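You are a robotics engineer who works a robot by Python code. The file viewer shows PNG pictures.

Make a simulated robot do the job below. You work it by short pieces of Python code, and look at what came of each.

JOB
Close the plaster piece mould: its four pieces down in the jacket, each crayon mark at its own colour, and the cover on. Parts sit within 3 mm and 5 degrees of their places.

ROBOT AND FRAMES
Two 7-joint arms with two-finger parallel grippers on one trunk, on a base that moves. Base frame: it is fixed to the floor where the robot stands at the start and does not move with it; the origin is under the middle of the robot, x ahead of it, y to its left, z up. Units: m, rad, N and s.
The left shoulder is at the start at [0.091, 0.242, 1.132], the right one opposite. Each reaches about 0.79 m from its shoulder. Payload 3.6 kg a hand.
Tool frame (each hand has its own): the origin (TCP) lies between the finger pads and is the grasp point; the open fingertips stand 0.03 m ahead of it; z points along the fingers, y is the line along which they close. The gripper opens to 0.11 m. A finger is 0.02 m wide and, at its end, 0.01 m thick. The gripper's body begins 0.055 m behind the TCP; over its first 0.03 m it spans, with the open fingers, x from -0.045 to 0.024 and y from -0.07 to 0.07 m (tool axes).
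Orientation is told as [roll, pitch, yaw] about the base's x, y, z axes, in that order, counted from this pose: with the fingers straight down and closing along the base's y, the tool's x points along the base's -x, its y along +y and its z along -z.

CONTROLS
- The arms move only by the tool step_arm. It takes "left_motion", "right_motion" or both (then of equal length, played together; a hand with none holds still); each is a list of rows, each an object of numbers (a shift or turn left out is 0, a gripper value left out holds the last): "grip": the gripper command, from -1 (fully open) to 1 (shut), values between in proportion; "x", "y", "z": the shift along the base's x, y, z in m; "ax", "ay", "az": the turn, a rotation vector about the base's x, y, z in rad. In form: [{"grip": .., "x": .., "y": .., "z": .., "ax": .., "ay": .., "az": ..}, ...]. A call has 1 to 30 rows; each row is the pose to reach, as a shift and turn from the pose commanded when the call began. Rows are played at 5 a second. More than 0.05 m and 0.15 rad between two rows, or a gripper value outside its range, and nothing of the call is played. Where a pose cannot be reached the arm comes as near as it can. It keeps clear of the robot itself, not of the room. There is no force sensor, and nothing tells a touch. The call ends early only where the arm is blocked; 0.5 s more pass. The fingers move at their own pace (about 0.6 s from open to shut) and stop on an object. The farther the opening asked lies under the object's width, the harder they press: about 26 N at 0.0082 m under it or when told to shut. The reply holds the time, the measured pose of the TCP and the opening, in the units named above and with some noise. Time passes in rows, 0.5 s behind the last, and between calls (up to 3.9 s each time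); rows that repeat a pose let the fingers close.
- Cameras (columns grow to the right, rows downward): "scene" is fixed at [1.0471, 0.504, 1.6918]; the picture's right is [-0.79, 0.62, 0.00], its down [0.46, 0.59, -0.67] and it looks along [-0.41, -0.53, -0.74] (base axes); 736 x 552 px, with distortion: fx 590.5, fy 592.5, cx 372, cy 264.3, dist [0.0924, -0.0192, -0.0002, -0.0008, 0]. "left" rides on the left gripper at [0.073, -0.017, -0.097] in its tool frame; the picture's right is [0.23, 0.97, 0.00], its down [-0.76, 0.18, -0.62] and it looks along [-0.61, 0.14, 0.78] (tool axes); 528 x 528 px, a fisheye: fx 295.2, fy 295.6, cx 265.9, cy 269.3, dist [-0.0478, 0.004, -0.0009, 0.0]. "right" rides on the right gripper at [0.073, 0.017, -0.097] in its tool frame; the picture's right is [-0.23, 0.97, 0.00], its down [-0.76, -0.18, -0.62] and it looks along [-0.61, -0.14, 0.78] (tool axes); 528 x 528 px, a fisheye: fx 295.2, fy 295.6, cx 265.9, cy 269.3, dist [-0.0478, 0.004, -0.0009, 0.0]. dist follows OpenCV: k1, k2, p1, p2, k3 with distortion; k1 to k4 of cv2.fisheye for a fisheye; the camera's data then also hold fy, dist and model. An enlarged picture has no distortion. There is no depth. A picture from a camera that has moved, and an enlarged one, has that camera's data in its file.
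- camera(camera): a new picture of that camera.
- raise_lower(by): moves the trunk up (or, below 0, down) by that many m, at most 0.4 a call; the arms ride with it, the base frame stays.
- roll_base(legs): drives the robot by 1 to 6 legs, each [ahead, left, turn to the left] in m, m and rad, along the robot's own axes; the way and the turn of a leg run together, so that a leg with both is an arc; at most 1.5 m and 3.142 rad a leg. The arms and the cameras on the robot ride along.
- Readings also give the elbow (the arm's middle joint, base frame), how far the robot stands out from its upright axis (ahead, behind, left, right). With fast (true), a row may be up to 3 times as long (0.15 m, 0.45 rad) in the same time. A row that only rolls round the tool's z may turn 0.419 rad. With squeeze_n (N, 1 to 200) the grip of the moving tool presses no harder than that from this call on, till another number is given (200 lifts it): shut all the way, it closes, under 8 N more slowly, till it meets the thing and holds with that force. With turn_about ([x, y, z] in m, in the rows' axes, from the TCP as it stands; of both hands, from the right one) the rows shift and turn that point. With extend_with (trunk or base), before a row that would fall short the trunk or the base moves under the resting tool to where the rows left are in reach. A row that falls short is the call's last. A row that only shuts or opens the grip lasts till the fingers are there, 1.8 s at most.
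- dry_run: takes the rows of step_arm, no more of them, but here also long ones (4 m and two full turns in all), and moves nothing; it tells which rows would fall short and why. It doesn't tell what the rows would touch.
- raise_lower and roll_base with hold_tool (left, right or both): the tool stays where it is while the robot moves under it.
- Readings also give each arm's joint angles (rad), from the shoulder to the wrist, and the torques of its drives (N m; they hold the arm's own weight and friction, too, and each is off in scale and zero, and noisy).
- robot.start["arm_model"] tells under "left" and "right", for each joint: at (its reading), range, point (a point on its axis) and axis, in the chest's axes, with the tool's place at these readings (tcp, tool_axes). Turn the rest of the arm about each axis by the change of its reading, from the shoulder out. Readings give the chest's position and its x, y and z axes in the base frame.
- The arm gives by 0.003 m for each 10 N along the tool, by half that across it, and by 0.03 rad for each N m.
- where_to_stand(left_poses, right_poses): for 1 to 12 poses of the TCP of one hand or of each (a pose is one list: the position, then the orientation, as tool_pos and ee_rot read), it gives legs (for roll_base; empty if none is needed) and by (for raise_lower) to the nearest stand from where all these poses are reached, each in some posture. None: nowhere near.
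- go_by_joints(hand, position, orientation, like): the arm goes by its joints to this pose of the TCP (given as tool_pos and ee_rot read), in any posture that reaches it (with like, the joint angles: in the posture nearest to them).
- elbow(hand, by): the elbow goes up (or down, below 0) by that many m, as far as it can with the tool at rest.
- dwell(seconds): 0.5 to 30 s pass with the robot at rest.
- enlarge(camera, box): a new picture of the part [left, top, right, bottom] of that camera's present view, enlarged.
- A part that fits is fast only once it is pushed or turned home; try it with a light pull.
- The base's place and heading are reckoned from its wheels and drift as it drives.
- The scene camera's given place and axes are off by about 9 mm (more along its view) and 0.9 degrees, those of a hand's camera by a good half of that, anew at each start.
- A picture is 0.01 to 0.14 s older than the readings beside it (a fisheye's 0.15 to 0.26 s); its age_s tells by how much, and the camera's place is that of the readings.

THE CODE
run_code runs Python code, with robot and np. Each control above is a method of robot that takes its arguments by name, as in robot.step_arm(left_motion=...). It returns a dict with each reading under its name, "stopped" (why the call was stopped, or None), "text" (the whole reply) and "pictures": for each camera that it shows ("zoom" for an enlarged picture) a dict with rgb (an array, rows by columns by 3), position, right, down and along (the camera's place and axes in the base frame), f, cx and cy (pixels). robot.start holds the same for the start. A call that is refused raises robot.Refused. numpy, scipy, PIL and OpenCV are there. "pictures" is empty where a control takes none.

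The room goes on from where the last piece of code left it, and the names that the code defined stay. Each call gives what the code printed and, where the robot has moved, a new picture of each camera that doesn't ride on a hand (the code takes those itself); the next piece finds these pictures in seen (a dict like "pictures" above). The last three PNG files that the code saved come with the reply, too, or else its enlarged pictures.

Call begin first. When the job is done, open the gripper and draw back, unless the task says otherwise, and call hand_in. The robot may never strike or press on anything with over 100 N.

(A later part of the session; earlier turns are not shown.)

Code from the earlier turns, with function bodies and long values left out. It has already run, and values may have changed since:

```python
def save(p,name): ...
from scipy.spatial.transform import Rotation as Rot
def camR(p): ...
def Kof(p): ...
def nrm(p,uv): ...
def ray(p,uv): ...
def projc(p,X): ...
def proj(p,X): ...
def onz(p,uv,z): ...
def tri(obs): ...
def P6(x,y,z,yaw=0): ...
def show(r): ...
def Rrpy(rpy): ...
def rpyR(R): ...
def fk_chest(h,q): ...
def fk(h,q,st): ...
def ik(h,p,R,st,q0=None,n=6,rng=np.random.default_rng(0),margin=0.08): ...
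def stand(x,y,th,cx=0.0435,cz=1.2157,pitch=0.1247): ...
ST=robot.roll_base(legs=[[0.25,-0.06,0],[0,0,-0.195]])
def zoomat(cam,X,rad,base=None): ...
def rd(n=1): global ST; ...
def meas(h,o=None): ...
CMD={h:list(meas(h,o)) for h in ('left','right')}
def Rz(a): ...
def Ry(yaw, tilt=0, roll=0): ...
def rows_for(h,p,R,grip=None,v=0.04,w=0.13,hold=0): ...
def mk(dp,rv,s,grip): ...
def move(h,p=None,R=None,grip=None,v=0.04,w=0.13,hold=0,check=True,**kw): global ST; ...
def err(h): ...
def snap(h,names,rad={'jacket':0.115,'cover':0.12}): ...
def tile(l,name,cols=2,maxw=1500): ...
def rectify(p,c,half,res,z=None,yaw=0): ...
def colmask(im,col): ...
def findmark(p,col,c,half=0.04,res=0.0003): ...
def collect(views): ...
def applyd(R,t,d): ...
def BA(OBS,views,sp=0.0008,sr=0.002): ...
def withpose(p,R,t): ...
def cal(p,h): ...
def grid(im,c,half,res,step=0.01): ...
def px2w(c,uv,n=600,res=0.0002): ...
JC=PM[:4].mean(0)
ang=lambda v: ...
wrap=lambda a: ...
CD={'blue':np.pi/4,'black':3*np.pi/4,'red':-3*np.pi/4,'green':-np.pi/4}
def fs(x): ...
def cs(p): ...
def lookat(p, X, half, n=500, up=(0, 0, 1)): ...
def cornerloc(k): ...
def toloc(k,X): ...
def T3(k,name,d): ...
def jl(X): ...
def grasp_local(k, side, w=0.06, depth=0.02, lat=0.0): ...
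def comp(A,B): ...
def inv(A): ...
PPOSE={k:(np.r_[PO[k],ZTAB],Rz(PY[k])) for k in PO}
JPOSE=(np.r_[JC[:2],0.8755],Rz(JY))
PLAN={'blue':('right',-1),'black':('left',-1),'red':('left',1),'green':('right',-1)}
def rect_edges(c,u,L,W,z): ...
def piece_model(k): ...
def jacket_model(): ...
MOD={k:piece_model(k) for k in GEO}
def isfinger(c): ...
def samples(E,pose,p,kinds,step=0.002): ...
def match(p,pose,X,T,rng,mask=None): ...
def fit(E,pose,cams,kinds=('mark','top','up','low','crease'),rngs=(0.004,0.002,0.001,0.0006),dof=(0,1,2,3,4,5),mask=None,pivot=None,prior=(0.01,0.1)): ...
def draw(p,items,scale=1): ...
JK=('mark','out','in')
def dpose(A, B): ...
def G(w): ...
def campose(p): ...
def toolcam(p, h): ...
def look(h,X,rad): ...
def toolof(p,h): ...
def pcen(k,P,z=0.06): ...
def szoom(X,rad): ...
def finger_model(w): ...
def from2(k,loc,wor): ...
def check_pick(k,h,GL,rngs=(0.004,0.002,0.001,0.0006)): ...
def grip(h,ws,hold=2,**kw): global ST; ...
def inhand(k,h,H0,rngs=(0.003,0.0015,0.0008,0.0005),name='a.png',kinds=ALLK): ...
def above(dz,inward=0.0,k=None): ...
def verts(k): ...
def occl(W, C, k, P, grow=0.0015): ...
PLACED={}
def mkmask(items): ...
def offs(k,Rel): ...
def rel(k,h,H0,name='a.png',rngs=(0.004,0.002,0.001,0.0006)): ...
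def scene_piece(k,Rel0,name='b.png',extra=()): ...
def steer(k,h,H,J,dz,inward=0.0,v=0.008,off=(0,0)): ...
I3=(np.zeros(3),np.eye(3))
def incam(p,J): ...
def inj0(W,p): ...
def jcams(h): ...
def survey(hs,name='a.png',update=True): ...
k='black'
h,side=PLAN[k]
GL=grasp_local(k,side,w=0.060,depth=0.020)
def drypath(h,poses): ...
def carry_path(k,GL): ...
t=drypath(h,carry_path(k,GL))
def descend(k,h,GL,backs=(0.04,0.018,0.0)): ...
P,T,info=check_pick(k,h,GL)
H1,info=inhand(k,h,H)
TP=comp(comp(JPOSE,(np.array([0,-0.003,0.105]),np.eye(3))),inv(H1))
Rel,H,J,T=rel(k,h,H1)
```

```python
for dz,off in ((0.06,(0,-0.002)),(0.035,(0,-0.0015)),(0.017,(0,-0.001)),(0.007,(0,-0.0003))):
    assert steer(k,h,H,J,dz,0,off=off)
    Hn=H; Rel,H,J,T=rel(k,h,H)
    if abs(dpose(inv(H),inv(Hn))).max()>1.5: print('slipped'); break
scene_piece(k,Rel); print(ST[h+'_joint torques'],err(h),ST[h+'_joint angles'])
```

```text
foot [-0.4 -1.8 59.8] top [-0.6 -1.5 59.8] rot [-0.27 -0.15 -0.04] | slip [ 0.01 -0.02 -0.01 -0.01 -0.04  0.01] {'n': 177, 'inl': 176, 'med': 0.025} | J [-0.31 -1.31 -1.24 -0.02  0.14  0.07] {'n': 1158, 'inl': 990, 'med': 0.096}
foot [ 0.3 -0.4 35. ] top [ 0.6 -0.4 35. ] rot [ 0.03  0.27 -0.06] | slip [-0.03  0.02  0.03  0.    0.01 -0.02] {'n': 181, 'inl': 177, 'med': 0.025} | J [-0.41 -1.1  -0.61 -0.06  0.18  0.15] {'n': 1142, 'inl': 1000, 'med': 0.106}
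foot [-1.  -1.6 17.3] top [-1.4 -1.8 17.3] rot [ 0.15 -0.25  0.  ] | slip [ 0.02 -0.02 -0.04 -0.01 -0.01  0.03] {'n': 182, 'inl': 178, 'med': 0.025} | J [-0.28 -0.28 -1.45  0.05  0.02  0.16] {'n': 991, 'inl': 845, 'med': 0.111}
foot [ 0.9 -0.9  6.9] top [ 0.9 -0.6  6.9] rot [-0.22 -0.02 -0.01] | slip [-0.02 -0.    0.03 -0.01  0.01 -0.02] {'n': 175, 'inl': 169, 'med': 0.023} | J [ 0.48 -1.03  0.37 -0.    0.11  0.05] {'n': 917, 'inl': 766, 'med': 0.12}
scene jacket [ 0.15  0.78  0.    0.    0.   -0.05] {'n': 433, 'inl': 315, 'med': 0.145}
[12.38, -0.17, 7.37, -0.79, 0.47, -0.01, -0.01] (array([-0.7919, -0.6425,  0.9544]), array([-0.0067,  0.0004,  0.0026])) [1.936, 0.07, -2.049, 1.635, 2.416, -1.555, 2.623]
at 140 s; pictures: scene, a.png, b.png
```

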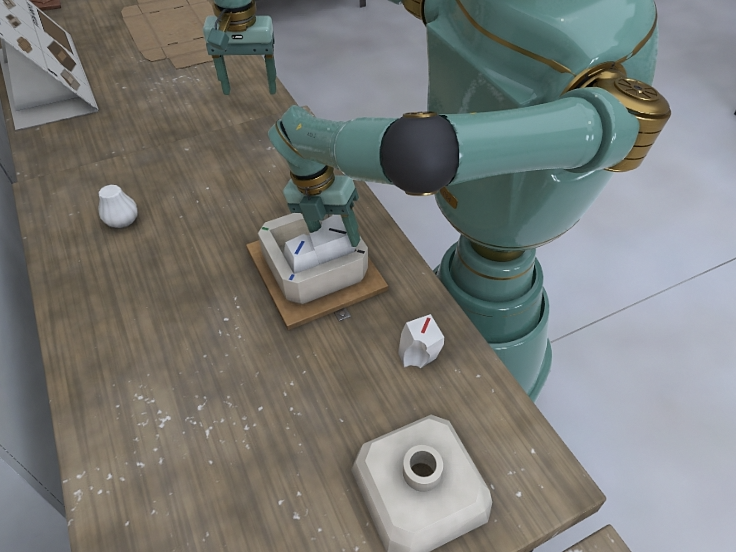

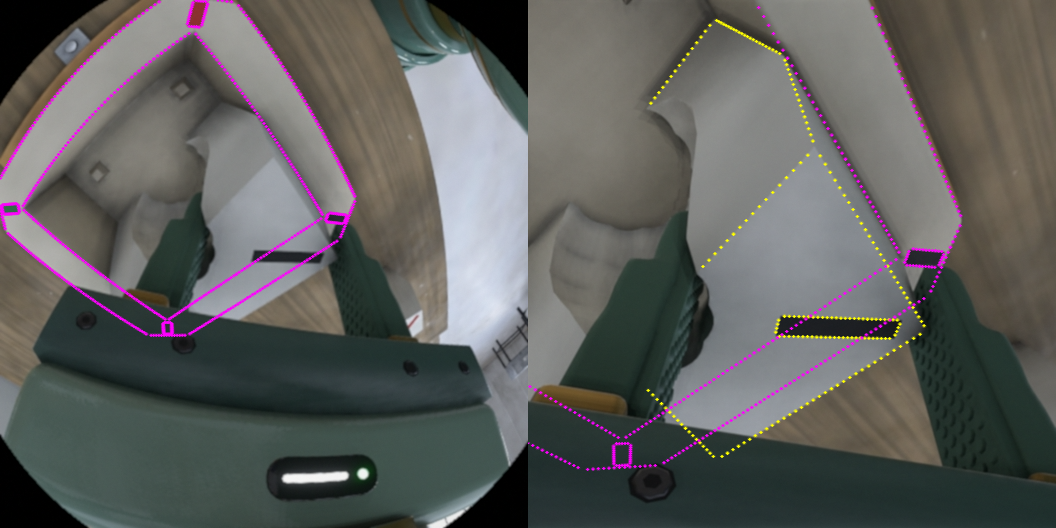

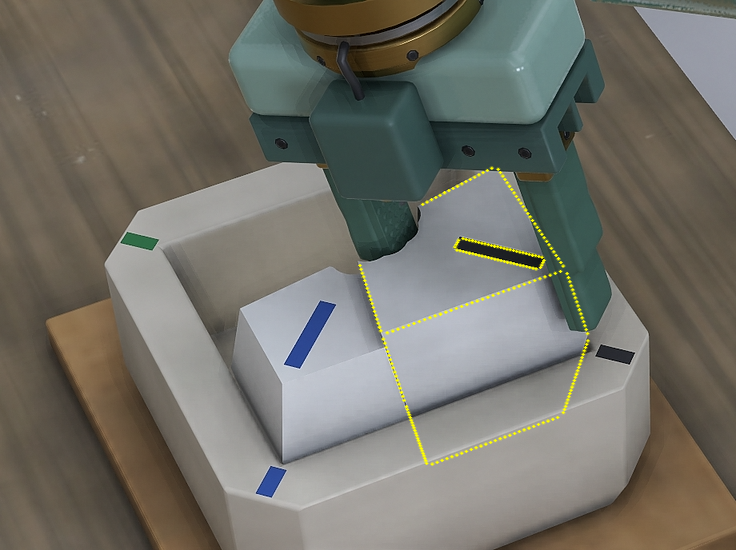

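```python
def steer(k,h,H,J,dz,inward=0.0,v=0.008,off=(0,0),g=0.55):
    u=np.array([np.cos(CD[k]),np.sin(CD[k]),0]); Rel=comp(inv(J),H)
    c=u*0.05+[0,0,0.03]; cur=Rel[0]+Rel[1]@c-c; tgt=np.array([off[0],off[1],dz])-u*inward
    tgt[:2]=cur[:2]+g*(tgt[:2]-cur[:2]); Rn=Rot.from_rotvec((1-g)*Rot.from_matrix(Rel[1]).as_rotvec()).as_matrix()
    Rd=(c+tgt-Rn@c,Rn)
    Dl=comp(comp(J,Rd),inv(H)); N_=comp(tuple(CMD[h]),Dl)
    return move(h,N_[0],N_[1],v=v,hold=4)
for dz in (0.0025,-0.0008):
    assert steer(k,h,H,J,dz,0,v=0.003)
    Hn=H; Rel,H,J,T=rel(k,h,H); print(ST[h+'_joint torques'],err(h))
    if abs(dpose(inv(H),inv(Hn))).max()>1.5: print('slipped'); break
scene_piece(k,Rel)
```

```text
foot [0.3 0.  2.9] top [0.2 0.3 2.9] rot [-0.18 -0.02 -0.03] | slip [ 0.03 -0.02 -0.06  0.01  0.04 -0.02] {'n': 168, 'inl': 160, 'med': 0.031} | J [ 0.57 -0.1  -0.62  0.02  0.07  0.07] {'n': 888, 'inl': 746, 'med': 0.105}
[12.45, 0.06, 7.67, -0.97, 0.51, 0.06, 0.02] (array([-0.8597,  0.2986,  0.3419]), array([-0.0088,  0.0005,  0.0025]))
foot [-0.2  0.9  0.1] top [0.3 0.4 0.1] rot [0.38 0.37 0.04] | slip [ 0.16 -0.11 -0.32  0.24 -0.07  0.04] {'n': 165, 'inl': 157, 'med': 0.036} | J [-0.49 -0.21 -1.71 -0.05  0.11  0.17] {'n': 858, 'inl': 705, 'med': 0.101}
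[11.65, -0.05, 6.58, -1.01, 0.16, 0.12, 0.06] (array([-0.7015, -0.1022,  1.9192]), array([-0.0033,  0.0006, -0.0018]))
scene jacket [0.16 0.59 0.   0.   0.   0.  ] {'n': 437, 'inl': 319, 'med': 0.169}
at 142 s; pictures: scene, a.png, b.png
```

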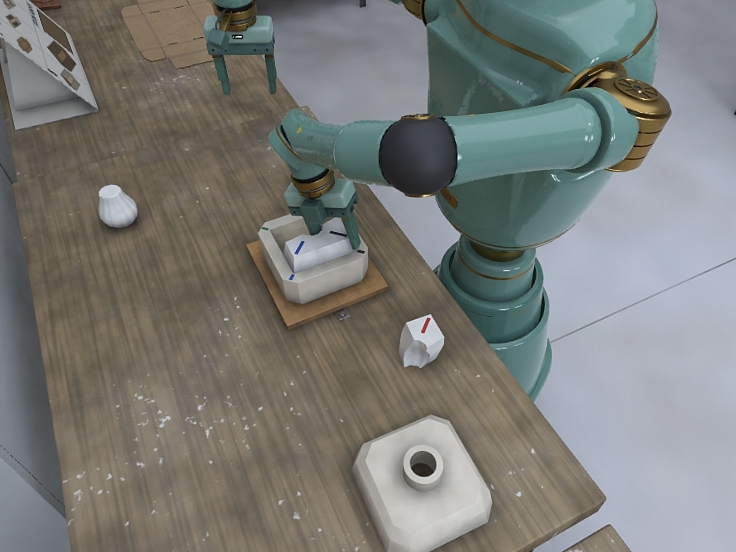

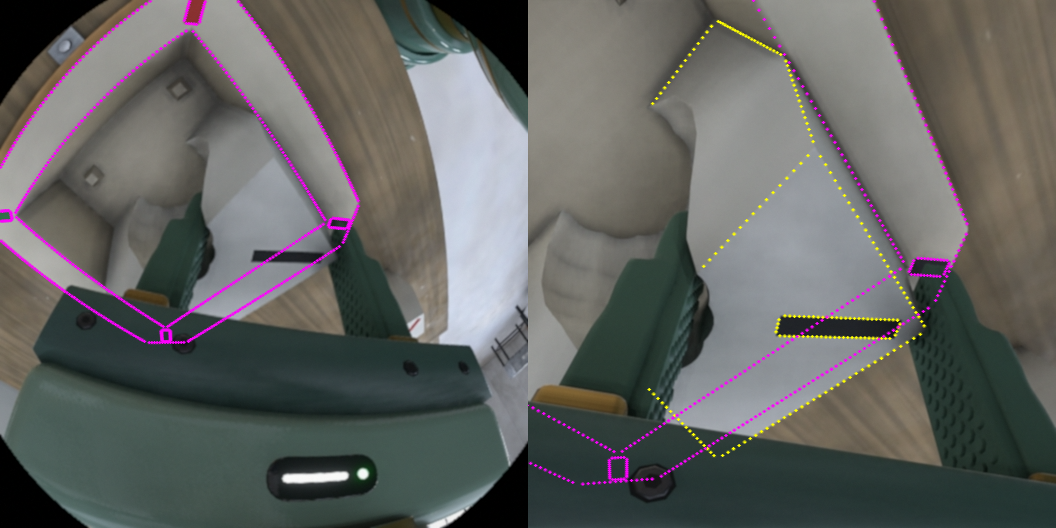

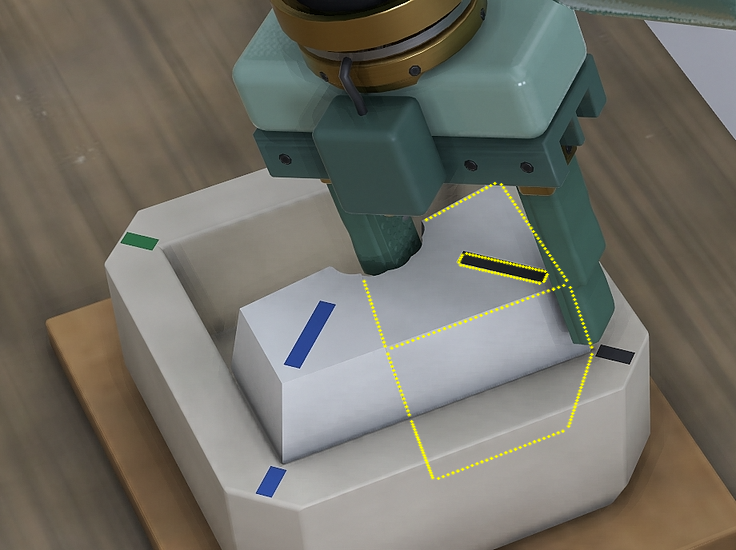

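```python
print(grip(h,[0.051,0.056,0.060,0.064,0.069,0.074]))
Rel,H,J,T=rel(k,h,H,name=None)
print(move(h,CMD[h][0]-CMD[h][1][:,2]*0.06,v=0.01))
print(move(h,CMD[h][0]+[0,0,0.03],v=0.02,hold=4))
PLACED[k]=Rel
out=survey([h,'scene']); save(szoom(JC+[0,0,0.01],0.1),'b.png')
```

```text
0.0737
foot [-0.1  1.  -0.1] top [ 0.1  0.4 -0.1] rot [0.38 0.16 0.03] | slip [ 0.69 -0.64  1.05 -0.3   0.08 -0.02] {'n': 171, 'inl': 166, 'med': 0.038} | J [ 0.5  -1.41 -1.13 -0.1   0.1   0.06] {'n': 890, 'inl': 764, 'med': 0.118}
True
True
left jacket [-0.1  -0.65 -1.66 -0.01  0.11  0.1 ] {'n': 1404, 'inl': 1126, 'med': 0.086}
scene jacket [0.21 0.74 0.   0.   0.   0.03] {'n': 583, 'inl': 429, 'med': 0.185}
blue foot [-0.5  0.9  0.3] top [-0.6 -0.6  0.3] rot [ 1.12 -0.11  0.02] {'n': 463, 'inl': 334, 'med': 0.147}
black foot [ 0.7 -0.   0.4] top [ 0.4 -0.1  0.4] rot [ 0.08 -0.26 -0.22] {'n': 647, 'inl': 479, 'med': 0.102}
at 148 s; pictures: scene, a.png, b.png
```

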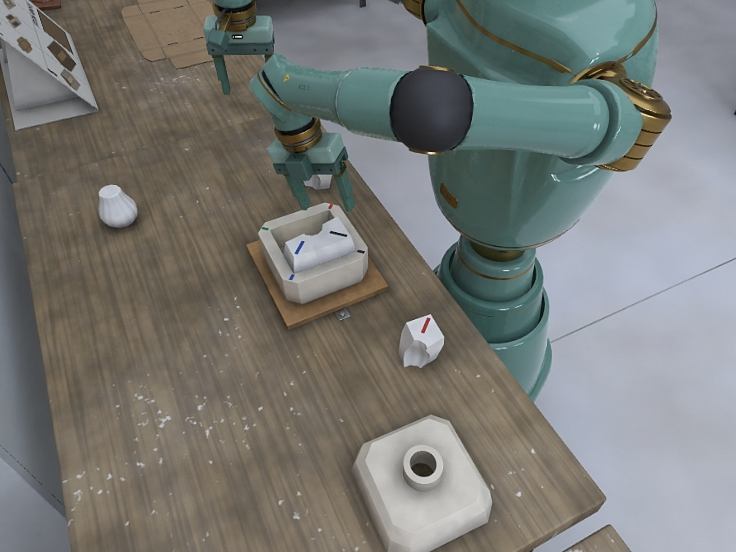

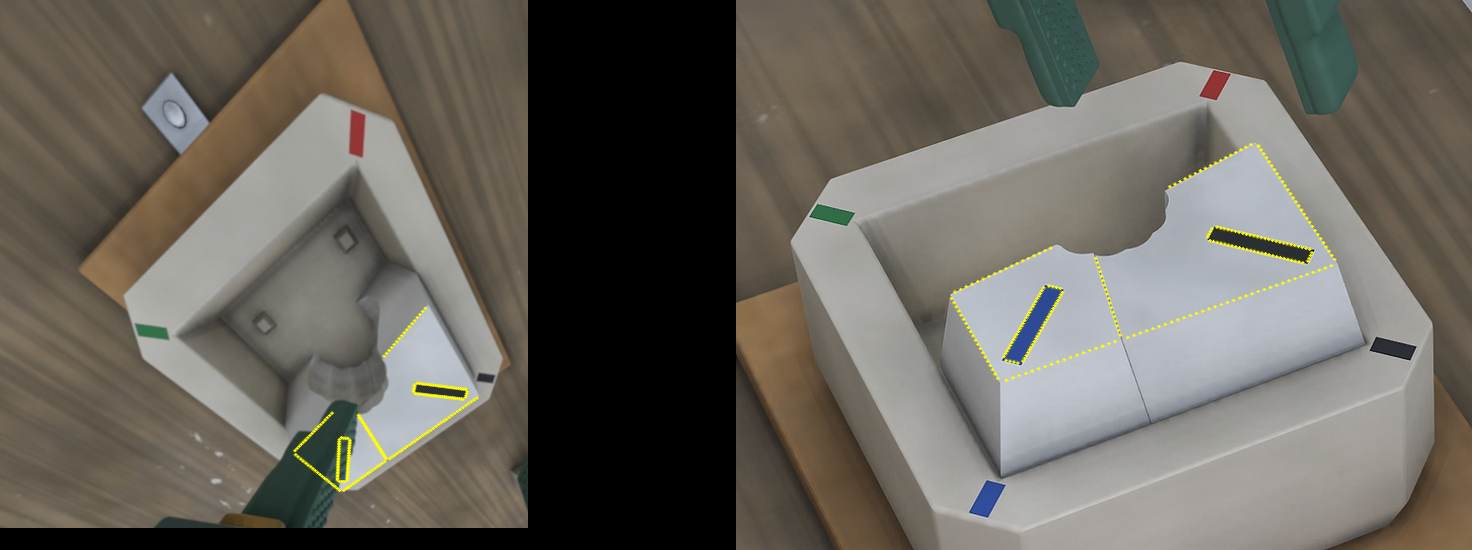

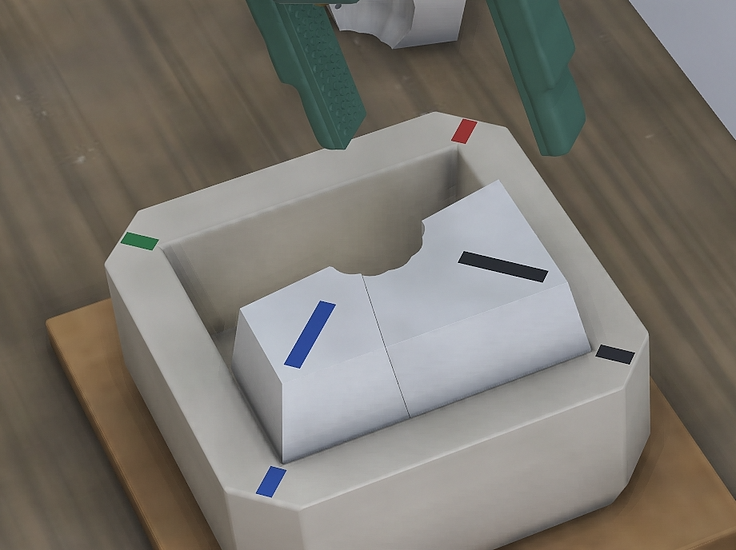

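```python
k='red'; h,side=PLAN[k]; GL=grasp_local(k,side,w=0.060,depth=0.020); GP=comp(PPOSE[k],GL)
pre=GP[0]-GP[1][:,2]*0.07
print(move(h,[pre[0],pre[1],CMD[h][0][2]],GP[1],grip=G(0.084)))
print(move(h,pre,GP[1],v=0.015,hold=4),err(h),ST[h+'_width'],ST[h+'_joint angles'])
t=drypath(h,carry_path(k,GL)); print(t)
if 'every row' in t:
    print(descend(k,h,GL)); save(szoom(pcen(k,PPOSE[k],0.07),0.08),'b.png')
```

```text
True
True (array([-1.2341,  0.6794, -0.1719]), array([-0.0018,  0.0032, -0.0028])) 0.0839 [1.609, 1.154, -1.587, 2.171, 2.281, -1.777, 0.689]
every row is in reach
piece vs known [ 1.09  1.45 -1.12  0.26  0.05 -0.03] {'n': 163, 'inl': 163, 'med': 0.022}
tool vs wanted [  1.99  -1.41 -70.24   0.23  -0.14   0.17]
piece vs known [ 0.26  0.29 -0.93  0.01  0.13  0.02] {'n': 174, 'inl': 173, 'med': 0.029}
tool vs wanted [ -0.8   -0.31 -39.83   0.06   0.04   0.16]
piece vs known [ 0.75  0.11  0.36 -0.17  0.02 -0.09] {'n': 196, 'inl': 195, 'med': 0.03}
tool vs wanted [  0.09  -0.37 -16.48  -0.08   0.16   0.16]
piece vs known [ 0.22  0.43 -0.95 -0.24  0.16  0.07] {'n': 195, 'inl': 194, 'med': 0.029}
tool vs wanted [-1.22 -0.52  0.59 -0.09  0.13  0.15]
True
at 157 s; pictures: scene, a.png, b.png
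```

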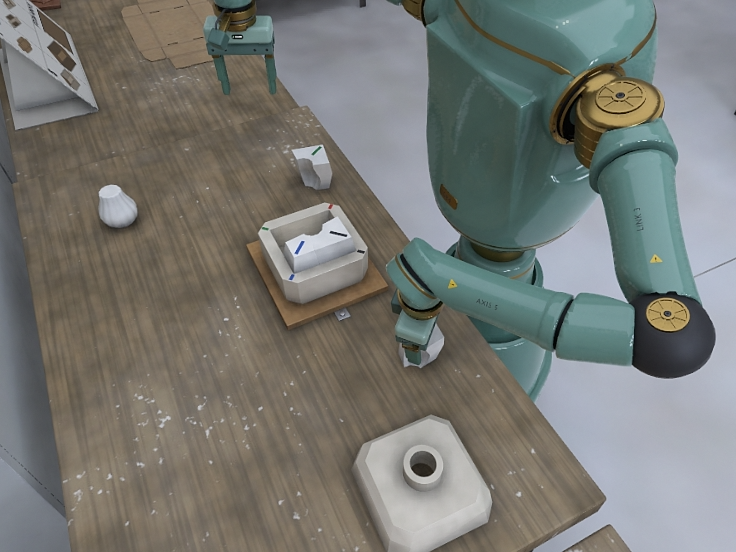

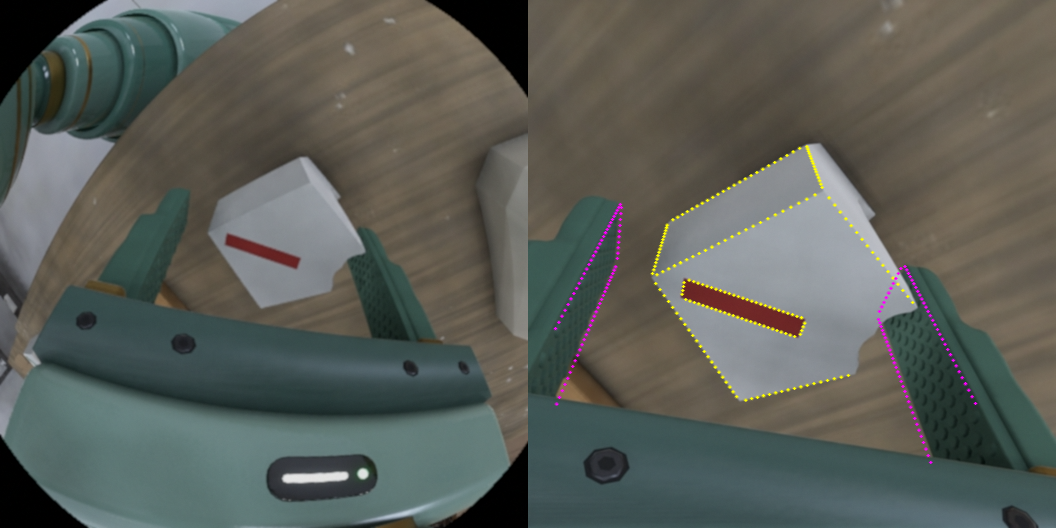

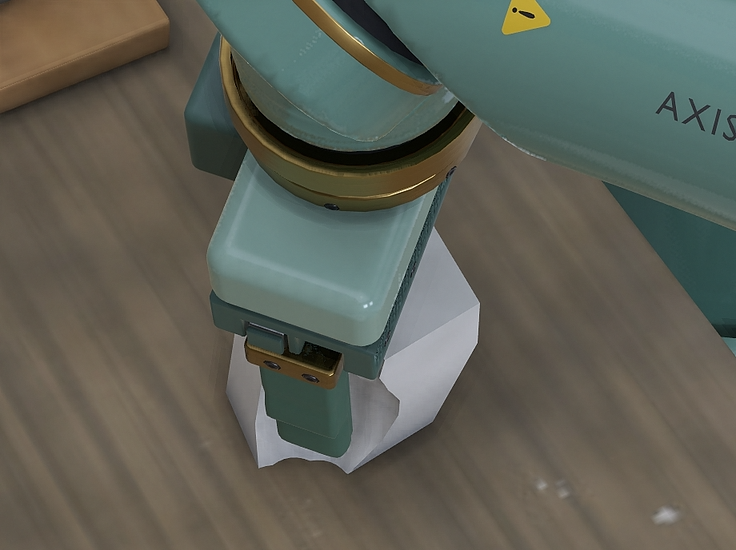

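```python
P,T,info=check_pick(k,h,GL); assert info['inl']>120 and np.abs(dpose(T,comp(P,GL))[:3]).max()<3
print(grip(h,[0.075,0.068,0.063,0.059,0.055,0.051,0.04,0.0]),err(h))
H,info=inhand(k,h,inv(GL),name=None); print('grasp vs plan',dpose(inv(H),GL),info)
assert info['inl']>100 and abs(dpose(inv(H),GL)).max()<6
print(move(h,CMD[h][0]+[0,0,0.02],v=0.007,hold=3))
H1,info=inhand(k,h,H); print('slip',dpose(inv(H1),inv(H)),info,ST[h+'_width'])
```

```text
piece vs known [ 0.21  0.41 -0.96 -0.25  0.17  0.06] {'n': 195, 'inl': 195, 'med': 0.029}
tool vs wanted [-1.22 -0.52  0.59 -0.1   0.13  0.15]
0.058 (array([-1.9496, -2.0404, -0.8367]), array([ 0.0012,  0.006 , -0.0038]))
grasp vs plan [-0.69 -0.5   0.77  0.05  0.31  0.3 ] {'n': 177, 'inl': 176, 'med': 0.023}
True
slip [0.   0.01 0.02 0.04 0.   0.01] {'n': 167, 'inl': 166, 'med': 0.029} 0.058
at 161 s; pictures: scene, a.png
```

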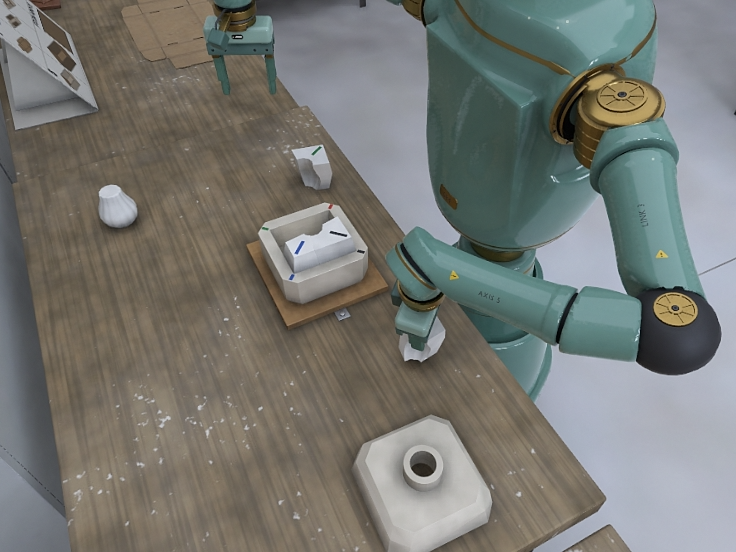

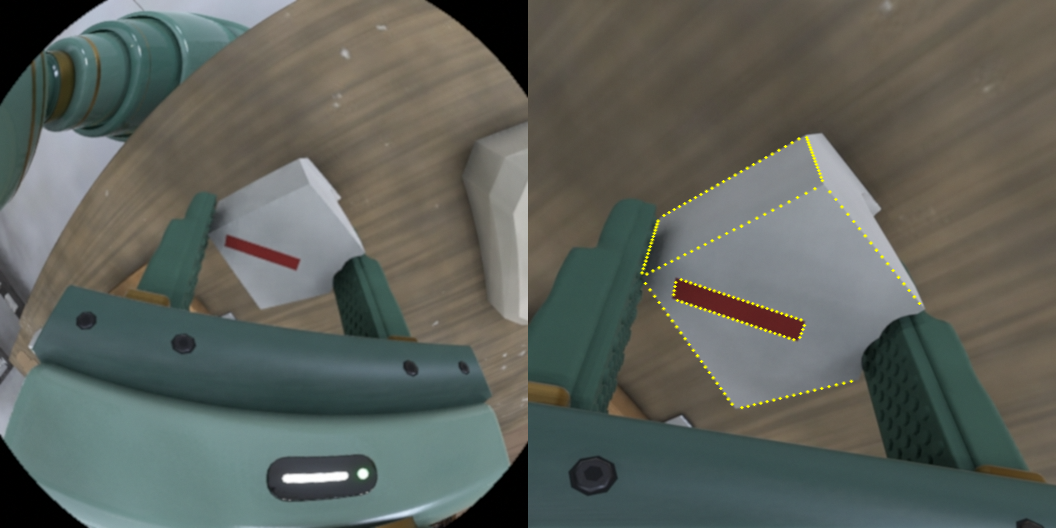

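```python
print(move(h,CMD[h][0]+[0,0,0.125],v=0.02))
TP=comp(comp(JPOSE,(np.array([0.002,0,0.105]),np.eye(3))),inv(H1))
print(move(h,TP[0],TP[1],v=0.025,w=0.1,hold=4),err(h),ST[h+'_joint angles'])
Rel,H,J,T=rel(k,h,H1); scene_piece(k,Rel)
```

```text
True
True (array([ 1.7355, -0.9087,  0.3928]), array([ 0.0019,  0.0063, -0.0003])) [1.812, 0.171, -1.581, 1.639, 2.405, -1.709, 1.18]
foot [  2.2  -0.1 105.5] top [  2.3   0.2 105.5] rot [-0.17  0.05 -0.16] | slip [ 0.01 -0.02  0.01  0.02  0.03  0.01] {'n': 175, 'inl': 174, 'med': 0.028} | J [-0.57  0.84  0.14  0.2   0.26  0.07] {'n': 789, 'inl': 493, 'med': 0.18}
scene jacket [0.17 0.63 0.   0.   0.   0.04] {'n': 559, 'inl': 423, 'med': 0.177}
at 166 s; pictures: scene, a.png, b.png
```

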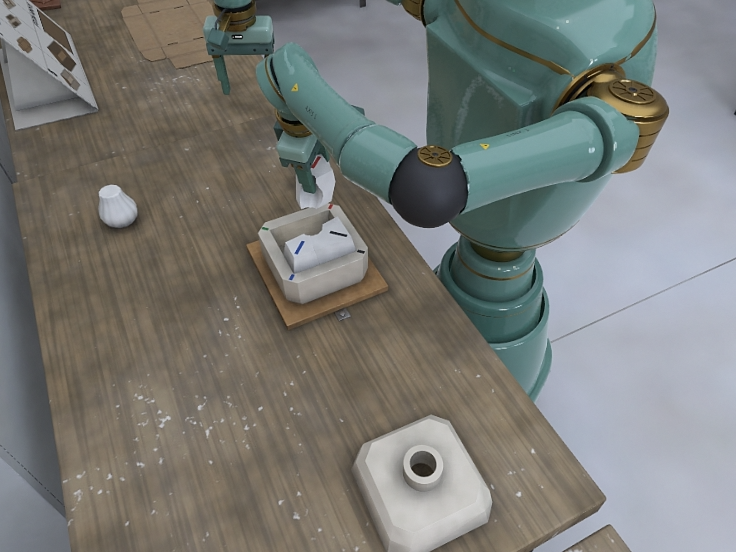

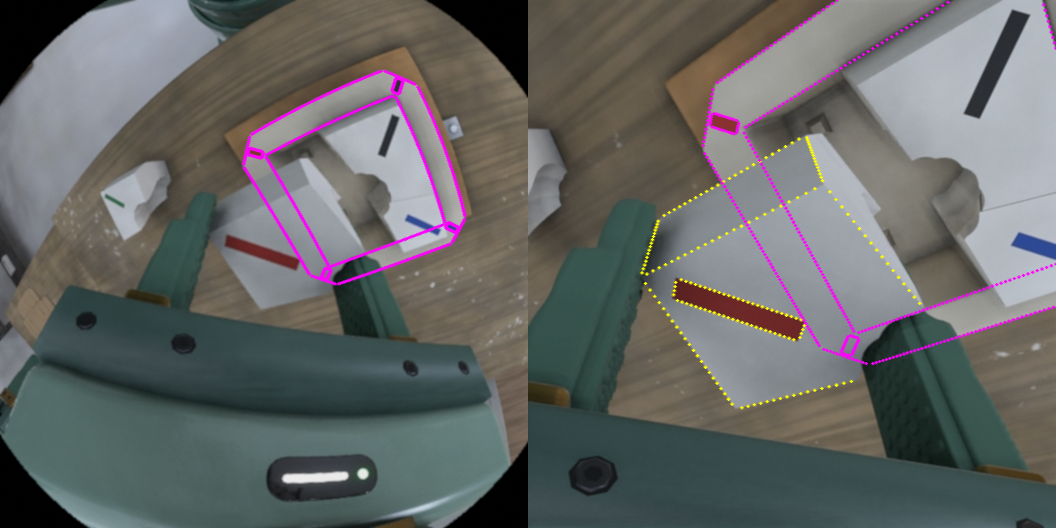

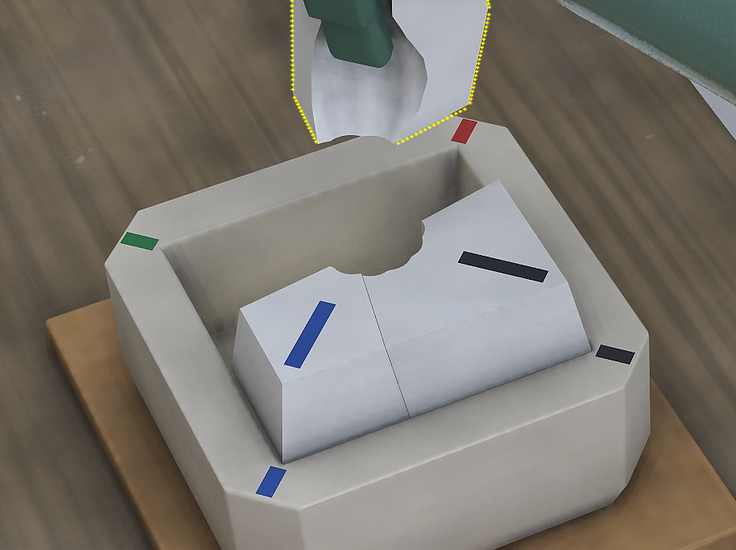

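```python
for dz,off in ((0.06,(0.0015,0)),(0.035,(0.001,0)),(0.017,(0.0007,0)),(0.007,(0.0002,0))):
    assert steer(k,h,H,J,dz,0,off=off,g=0.7)
    Hn=H; Rel,H,J,T=rel(k,h,H)
    if abs(dpose(inv(H),inv(Hn))).max()>1.5: print('slipped'); break
scene_piece(k,Rel); print(ST[h+'_joint torques'],err(h),ST[h+'_joint angles'])
```

```text
foot [ 0.9  0.  59.1] top [ 1.3  0.2 59.1] rot [-0.12  0.33 -0.1 ] | slip [ 0.01 -0.   -0.02 -0.05 -0.   -0.01] {'n': 173, 'inl': 172, 'med': 0.026} | J [ 0.62  0.01  0.62  0.11 -0.12  0.09] {'n': 750, 'inl': 524, 'med': 0.15}
foot [ 1.1 -0.4 36. ] top [ 0.8 -0.6 36. ] rot [ 0.14 -0.2  -0.08] | slip [ 0.03  0.   -0.04  0.01  0.01  0.01] {'n': 172, 'inl': 170, 'med': 0.024} | J [ 0.   -0.14 -0.5   0.14 -0.09 -0.05] {'n': 735, 'inl': 451, 'med': 0.222}
foot [ 1.1  1.2 16.9] top [ 0.5 -0.1 16.9] rot [ 0.96 -0.39 -0.16] | slip [-0.01  0.06  0.06  0.31 -0.24  0.03] {'n': 158, 'inl': 148, 'med': 0.015} | J [-0.25 -0.4  -0.21 -0.31  0.03  0.1 ] {'n': 633, 'inl': 428, 'med': 0.159}
foot [ 0.7 -1.2  7.6] top [ 0.5 -0.3  7.6] rot [-0.67 -0.08  0.33] | slip [-0.67 -0.26  0.96 -0.56  0.69 -0.16] {'n': 166, 'inl': 136, 'med': 0.047} | J [-0.91  1.38 -1.77 -0.25  0.13  0.14] {'n': 582, 'inl': 406, 'med': 0.162}
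scene jacket [ 0.15  0.71  0.    0.    0.   -0.02] {'n': 461, 'inl': 309, 'med': 0.168}
[12.1, -1.16, 8.97, 1.11, 0.52, 0.26, 0.04] (array([-0.3451, -1.6216, -0.2242]), array([-0.0003, -0.0009,  0.0006])) [1.576, 0.171, -1.635, 1.632, 2.122, -1.595, 1.126]
at 173 s; pictures: scene, a.png, b.png
```

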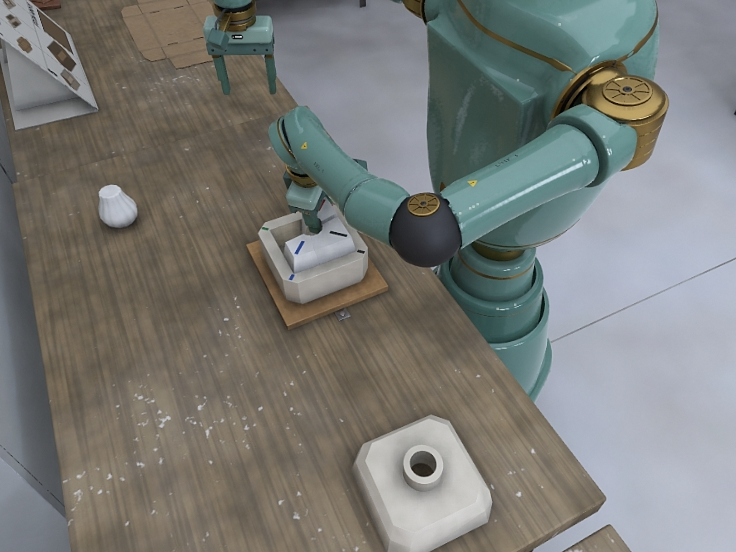

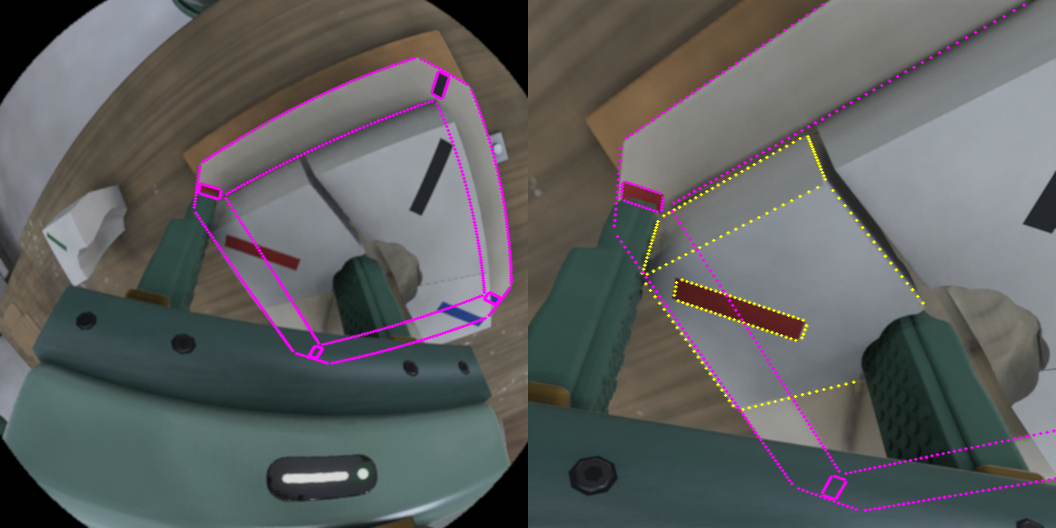

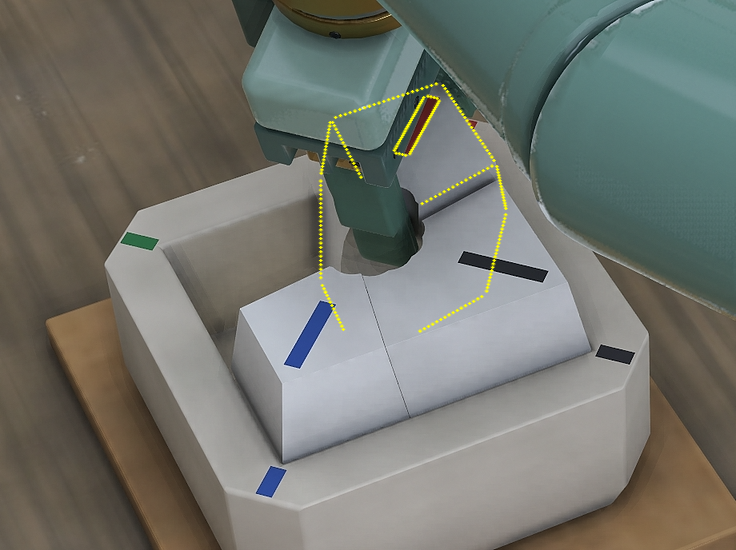

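```python
def rel2(k,h,Hf,name='a.png'):
    b=robot.camera(camera=h)['pictures'][h]; bt=toolcam(b,h); T=toolof(cal(b,h),h)
    J0=comp(inv(T),JPOSE)
    zp=toolcam(zoomat(h,pcen(k,Hf),0.062,bt),h); zs=[]
    for kk in CD:
        X=J0[0]+J0[1]@[0.075*np.cos(CD[kk]),0.075*np.sin(CD[kk]),0.046]; uv=proj(bt,X)[0]
        if 20<uv[0]<508 and 15<uv[1]<310:
            try: zs.append(toolcam(zoomat(h,X,0.055,bt),h))
            except Exception as ex: pass
    pl=[(kk,comp(J0,PP)) for kk,PP in PLACED.items()]
    H,info=fit(MOD[k],Hf,[zp],kinds=('mark',),rngs=(0.002,0.001,0.0005),prior=(0.0005,0.002))
    J,ij=fit(MOD['jacket'],J0,zs+[bt],kinds=JK,mask=mkmask(pl+[(k,H)]))
    Rel=comp(inv(J),H); m=np.r_[0.052*np.cos(CD[k]),0.052*np.sin(CD[k]),0.078]
    sl=(H[0]+H[1]@m-Hf[0]-Hf[1]@m)*1000
    print(offs(k,Rel),'| mark shift',sl.round(2),info,'| J',dpose(J,J0),ij)
    if name: tile([draw(bt,[(MOD['jacket'],J,JK,(255,0,255))]),draw(zp,[(MOD[k],H,('mark','top','up'),(255,255,0))])],name)
    return Rel,H,J,T,np.linalg.norm(sl)
Rel,H,J,T,sl=rel2(k,h,H1)
for dz in (0.0028,-0.0008):
    if sl>1.5: print('slipped'); break
    assert steer(k,h,H,J,dz,0,v=0.003)
    Rel,H,J,T,sl=rel2(k,h,H1); print(ST[h+'_joint torques'],err(h))
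save(szoom(JC+[0,0,0.01],0.1),'b.png')
```

```text
foot [ 0.5 -1.3  6.6] top [ 0.6 -1.3  6.6] rot [-0.06  0.06  0.24] | mark shift [-0.04 -0.19  0.08] {'n': 60, 'inl': 60, 'med': 0.011} | J [-0.91  1.37 -1.77 -0.26  0.13  0.14] {'n': 564, 'inl': 408, 'med': 0.152}
foot [-0.6 -0.5  3.4] top [-0.5 -0.7  3.4] rot [0.13 0.05 0.23] | mark shift [-0.04 -0.18  0.08] {'n': 60, 'inl': 60, 'med': 0.012} | J [-0.55 -1.04 -0.56 -0.57  0.01  0.13] {'n': 527, 'inl': 389, 'med': 0.147}
[11.66, -1.91, 8.3, 1.71, 0.89, 0.32, 0.11] (array([-2.1785,  0.6896,  1.7166]), array([-0.0005, -0.0024,  0.0029]))
foot [-0.  -0.  -0.6] top [ 0.3 -0.2 -0.6] rot [ 0.16  0.21 -0.2 ] | mark shift [-0.04 -0.19  0.08] {'n': 60, 'inl': 60, 'med': 0.012} | J [-0.18  0.17 -0.96 -0.5  -0.18 -0.02] {'n': 587, 'inl': 434, 'med': 0.128}
[10.86, -1.44, 7.09, 1.38, 0.65, 0.1, 0.0] (array([-0.725 ,  0.2175,  0.6348]), array([ 0.0039, -0.0013, -0.0009]))
at 175 s; pictures: scene, a.png, b.png
```

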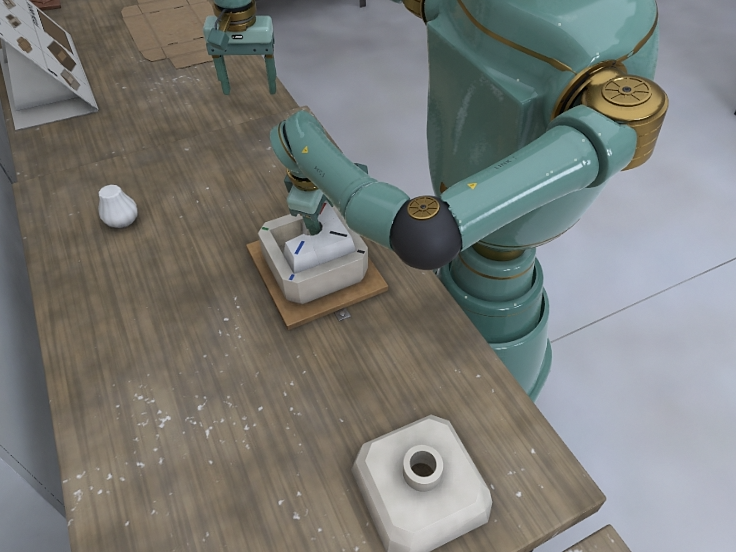

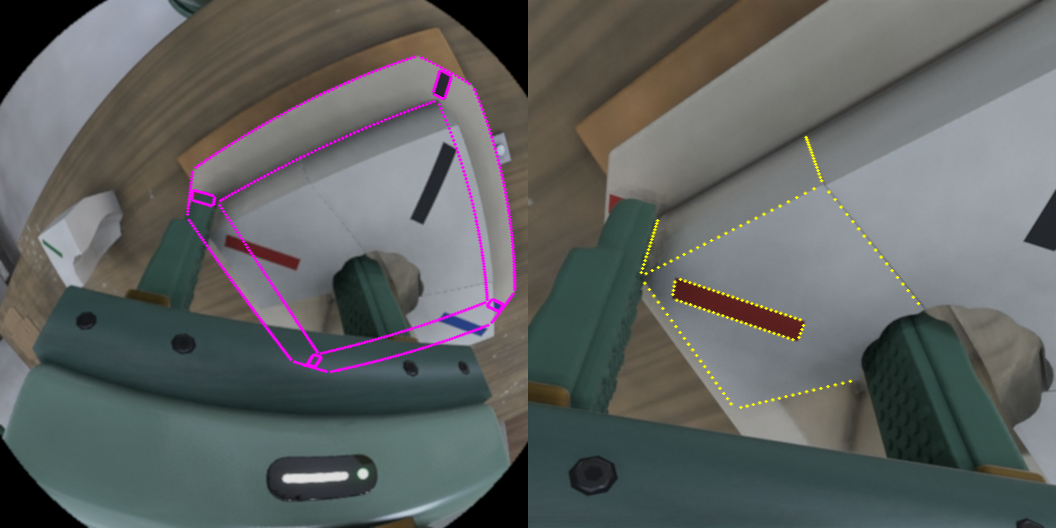

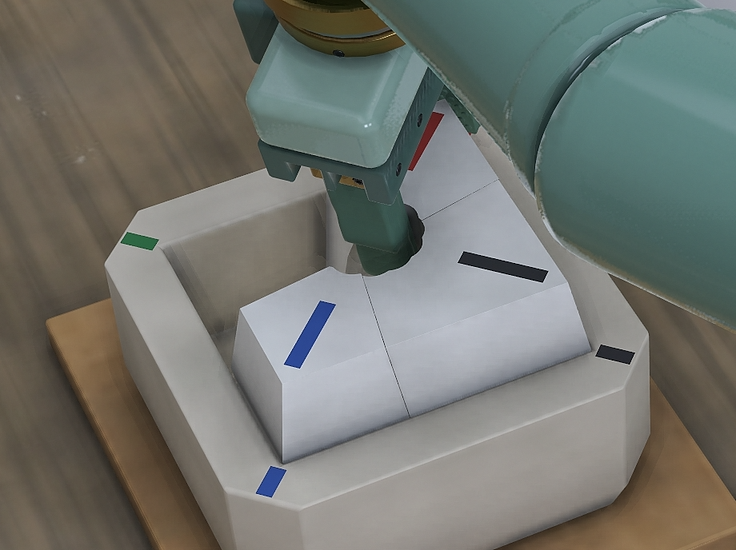

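```python
print(grip(h,[0.051,0.056,0.060,0.064,0.068,0.072]))
print(move(h,CMD[h][0]-CMD[h][1][:,2]*0.06,v=0.01))
print(move(h,CMD[h][0]+[0,0,0.03],v=0.02,hold=4))
PLACED[k]=I3
out=survey([h,'scene']); save(szoom(JC+[0,0,0.01],0.1),'b.png')
```

```text
0.0721
True
True
left jacket [-0.14  0.6  -0.15 -0.    0.28  0.15] {'n': 986, 'inl': 739, 'med': 0.11}
scene jacket [ 0.2   0.75  0.    0.    0.   -0.01] {'n': 500, 'inl': 373, 'med': 0.125}
blue foot [-2.  -0.   0.3] top [-0.6 -0.4  0.3] rot [ 0.23  1.08 -0.13] {'n': 430, 'inl': 426, 'med': 0.062}
black foot [ 1.5 -0.4  0.4] top [ 0.2 -0.1  0.4] rot [-0.25 -0.9   0.04] {'n': 569, 'inl': 492, 'med': 0.113}
red foot [-1.8  2.2  0.6] top [-0.2  1.   0.6] rot [ 0.9   1.19 -0.28] {'n': 560, 'inl': 474, 'med': 0.067}
at 180 s; pictures: scene, a.png, b.png
```

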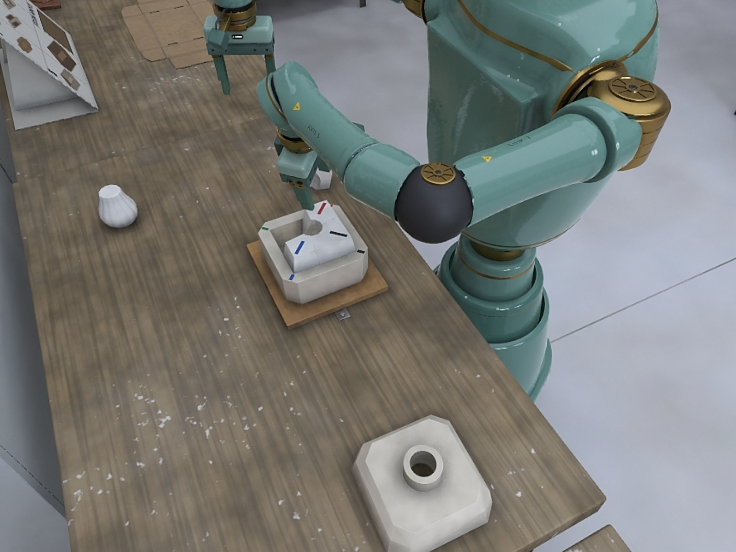

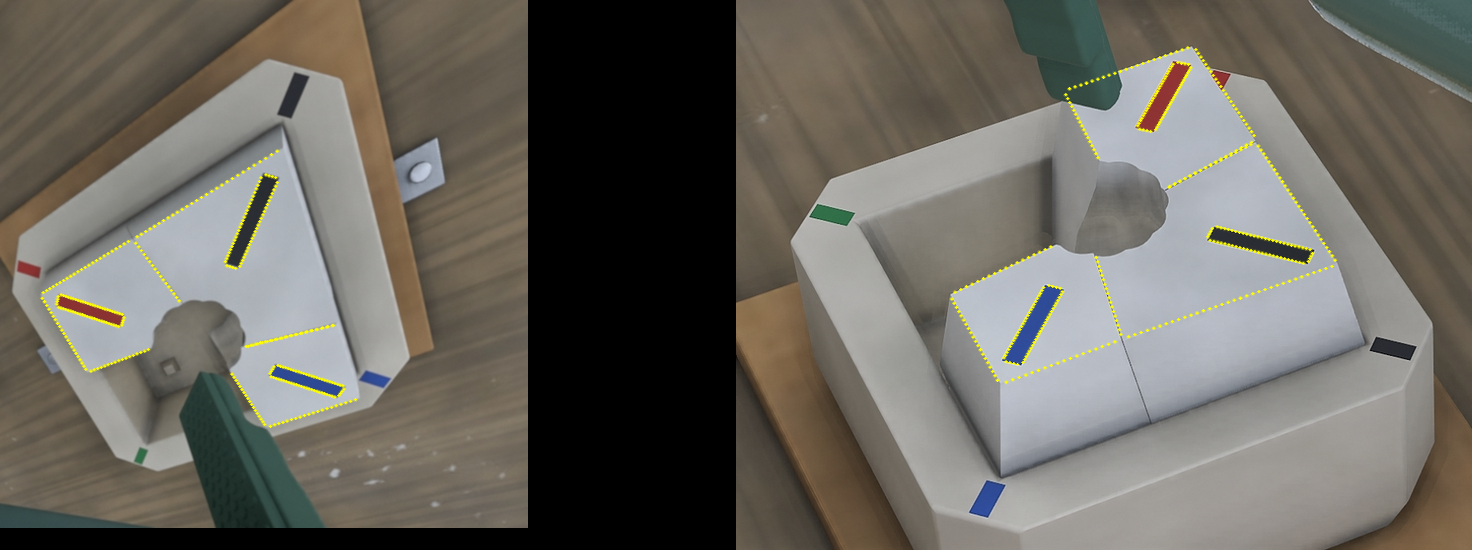

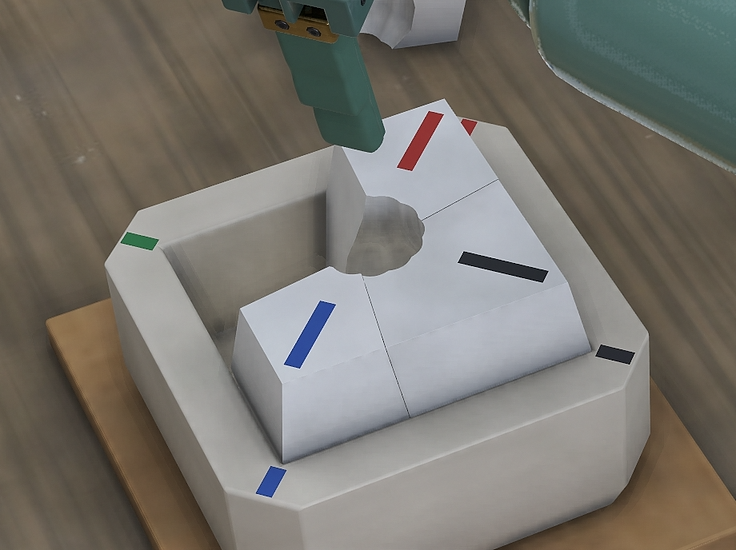

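```python
for kk in PLACED: PLACED[kk]=I3
print(move('left',CMD['left'][0]+[0,0,0.03]))
print(move('left',[0.80,0.27,1.08],Ry(-0.23),grip=-1))
k='green'; h,side=PLAN[k]; GL=grasp_local(k,side,w=0.060,depth=0.020); GP=comp(PPOSE[k],GL)
pre=GP[0]-GP[1][:,2]*0.07
print(move(h,[pre[0],pre[1],1.07],GP[1],grip=G(0.084)))
print(move(h,pre,GP[1],v=0.015,hold=4),err(h),ST[h+'_width'],ST[h+'_joint angles'])
t=drypath(h,carry_path(k,GL)); print(t)
if 'every row' in t:
    print(descend(k,h,GL)); save(szoom(pcen(k,PPOSE[k],0.07),0.08),'b.png')
```

```text
True
True
True
True (array([ 1.7132, -0.8679,  1.2281]), array([-0.0004, -0.0016, -0.0028])) 0.0842 [1.442, 0.972, -1.398, 2.243, -2.388, 2.288, 1.435]
every row is in reach
piece vs known [-1.14  1.72 -0.35 -0.14 -0.16 -0.09] {'n': 195, 'inl': 190, 'med': 0.023}
tool vs wanted [  0.99   1.07 -71.34   0.3   -0.04   0.23]
piece vs known [-0.8   0.01  1.02 -0.19 -0.17 -0.06] {'n': 195, 'inl': 191, 'med': 0.022}
tool vs wanted [ -2.19   0.59 -40.48   0.31  -0.06   0.25]
piece vs known [-0.05 -1.13 -0.83 -0.17 -0.2   0.04] {'n': 195, 'inl': 192, 'med': 0.022}
tool vs wanted [  1.16   0.33 -17.77   0.31  -0.09   0.26]
piece vs known [-0.9   0.14 -1.35 -0.12 -0.28  0.01] {'n': 134, 'inl': 133, 'med': 0.018}
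tool vs wanted [ 1.18  0.49  1.27  0.32 -0.1   0.3 ]
True
at 195 s; pictures: scene, a.png, b.png
```

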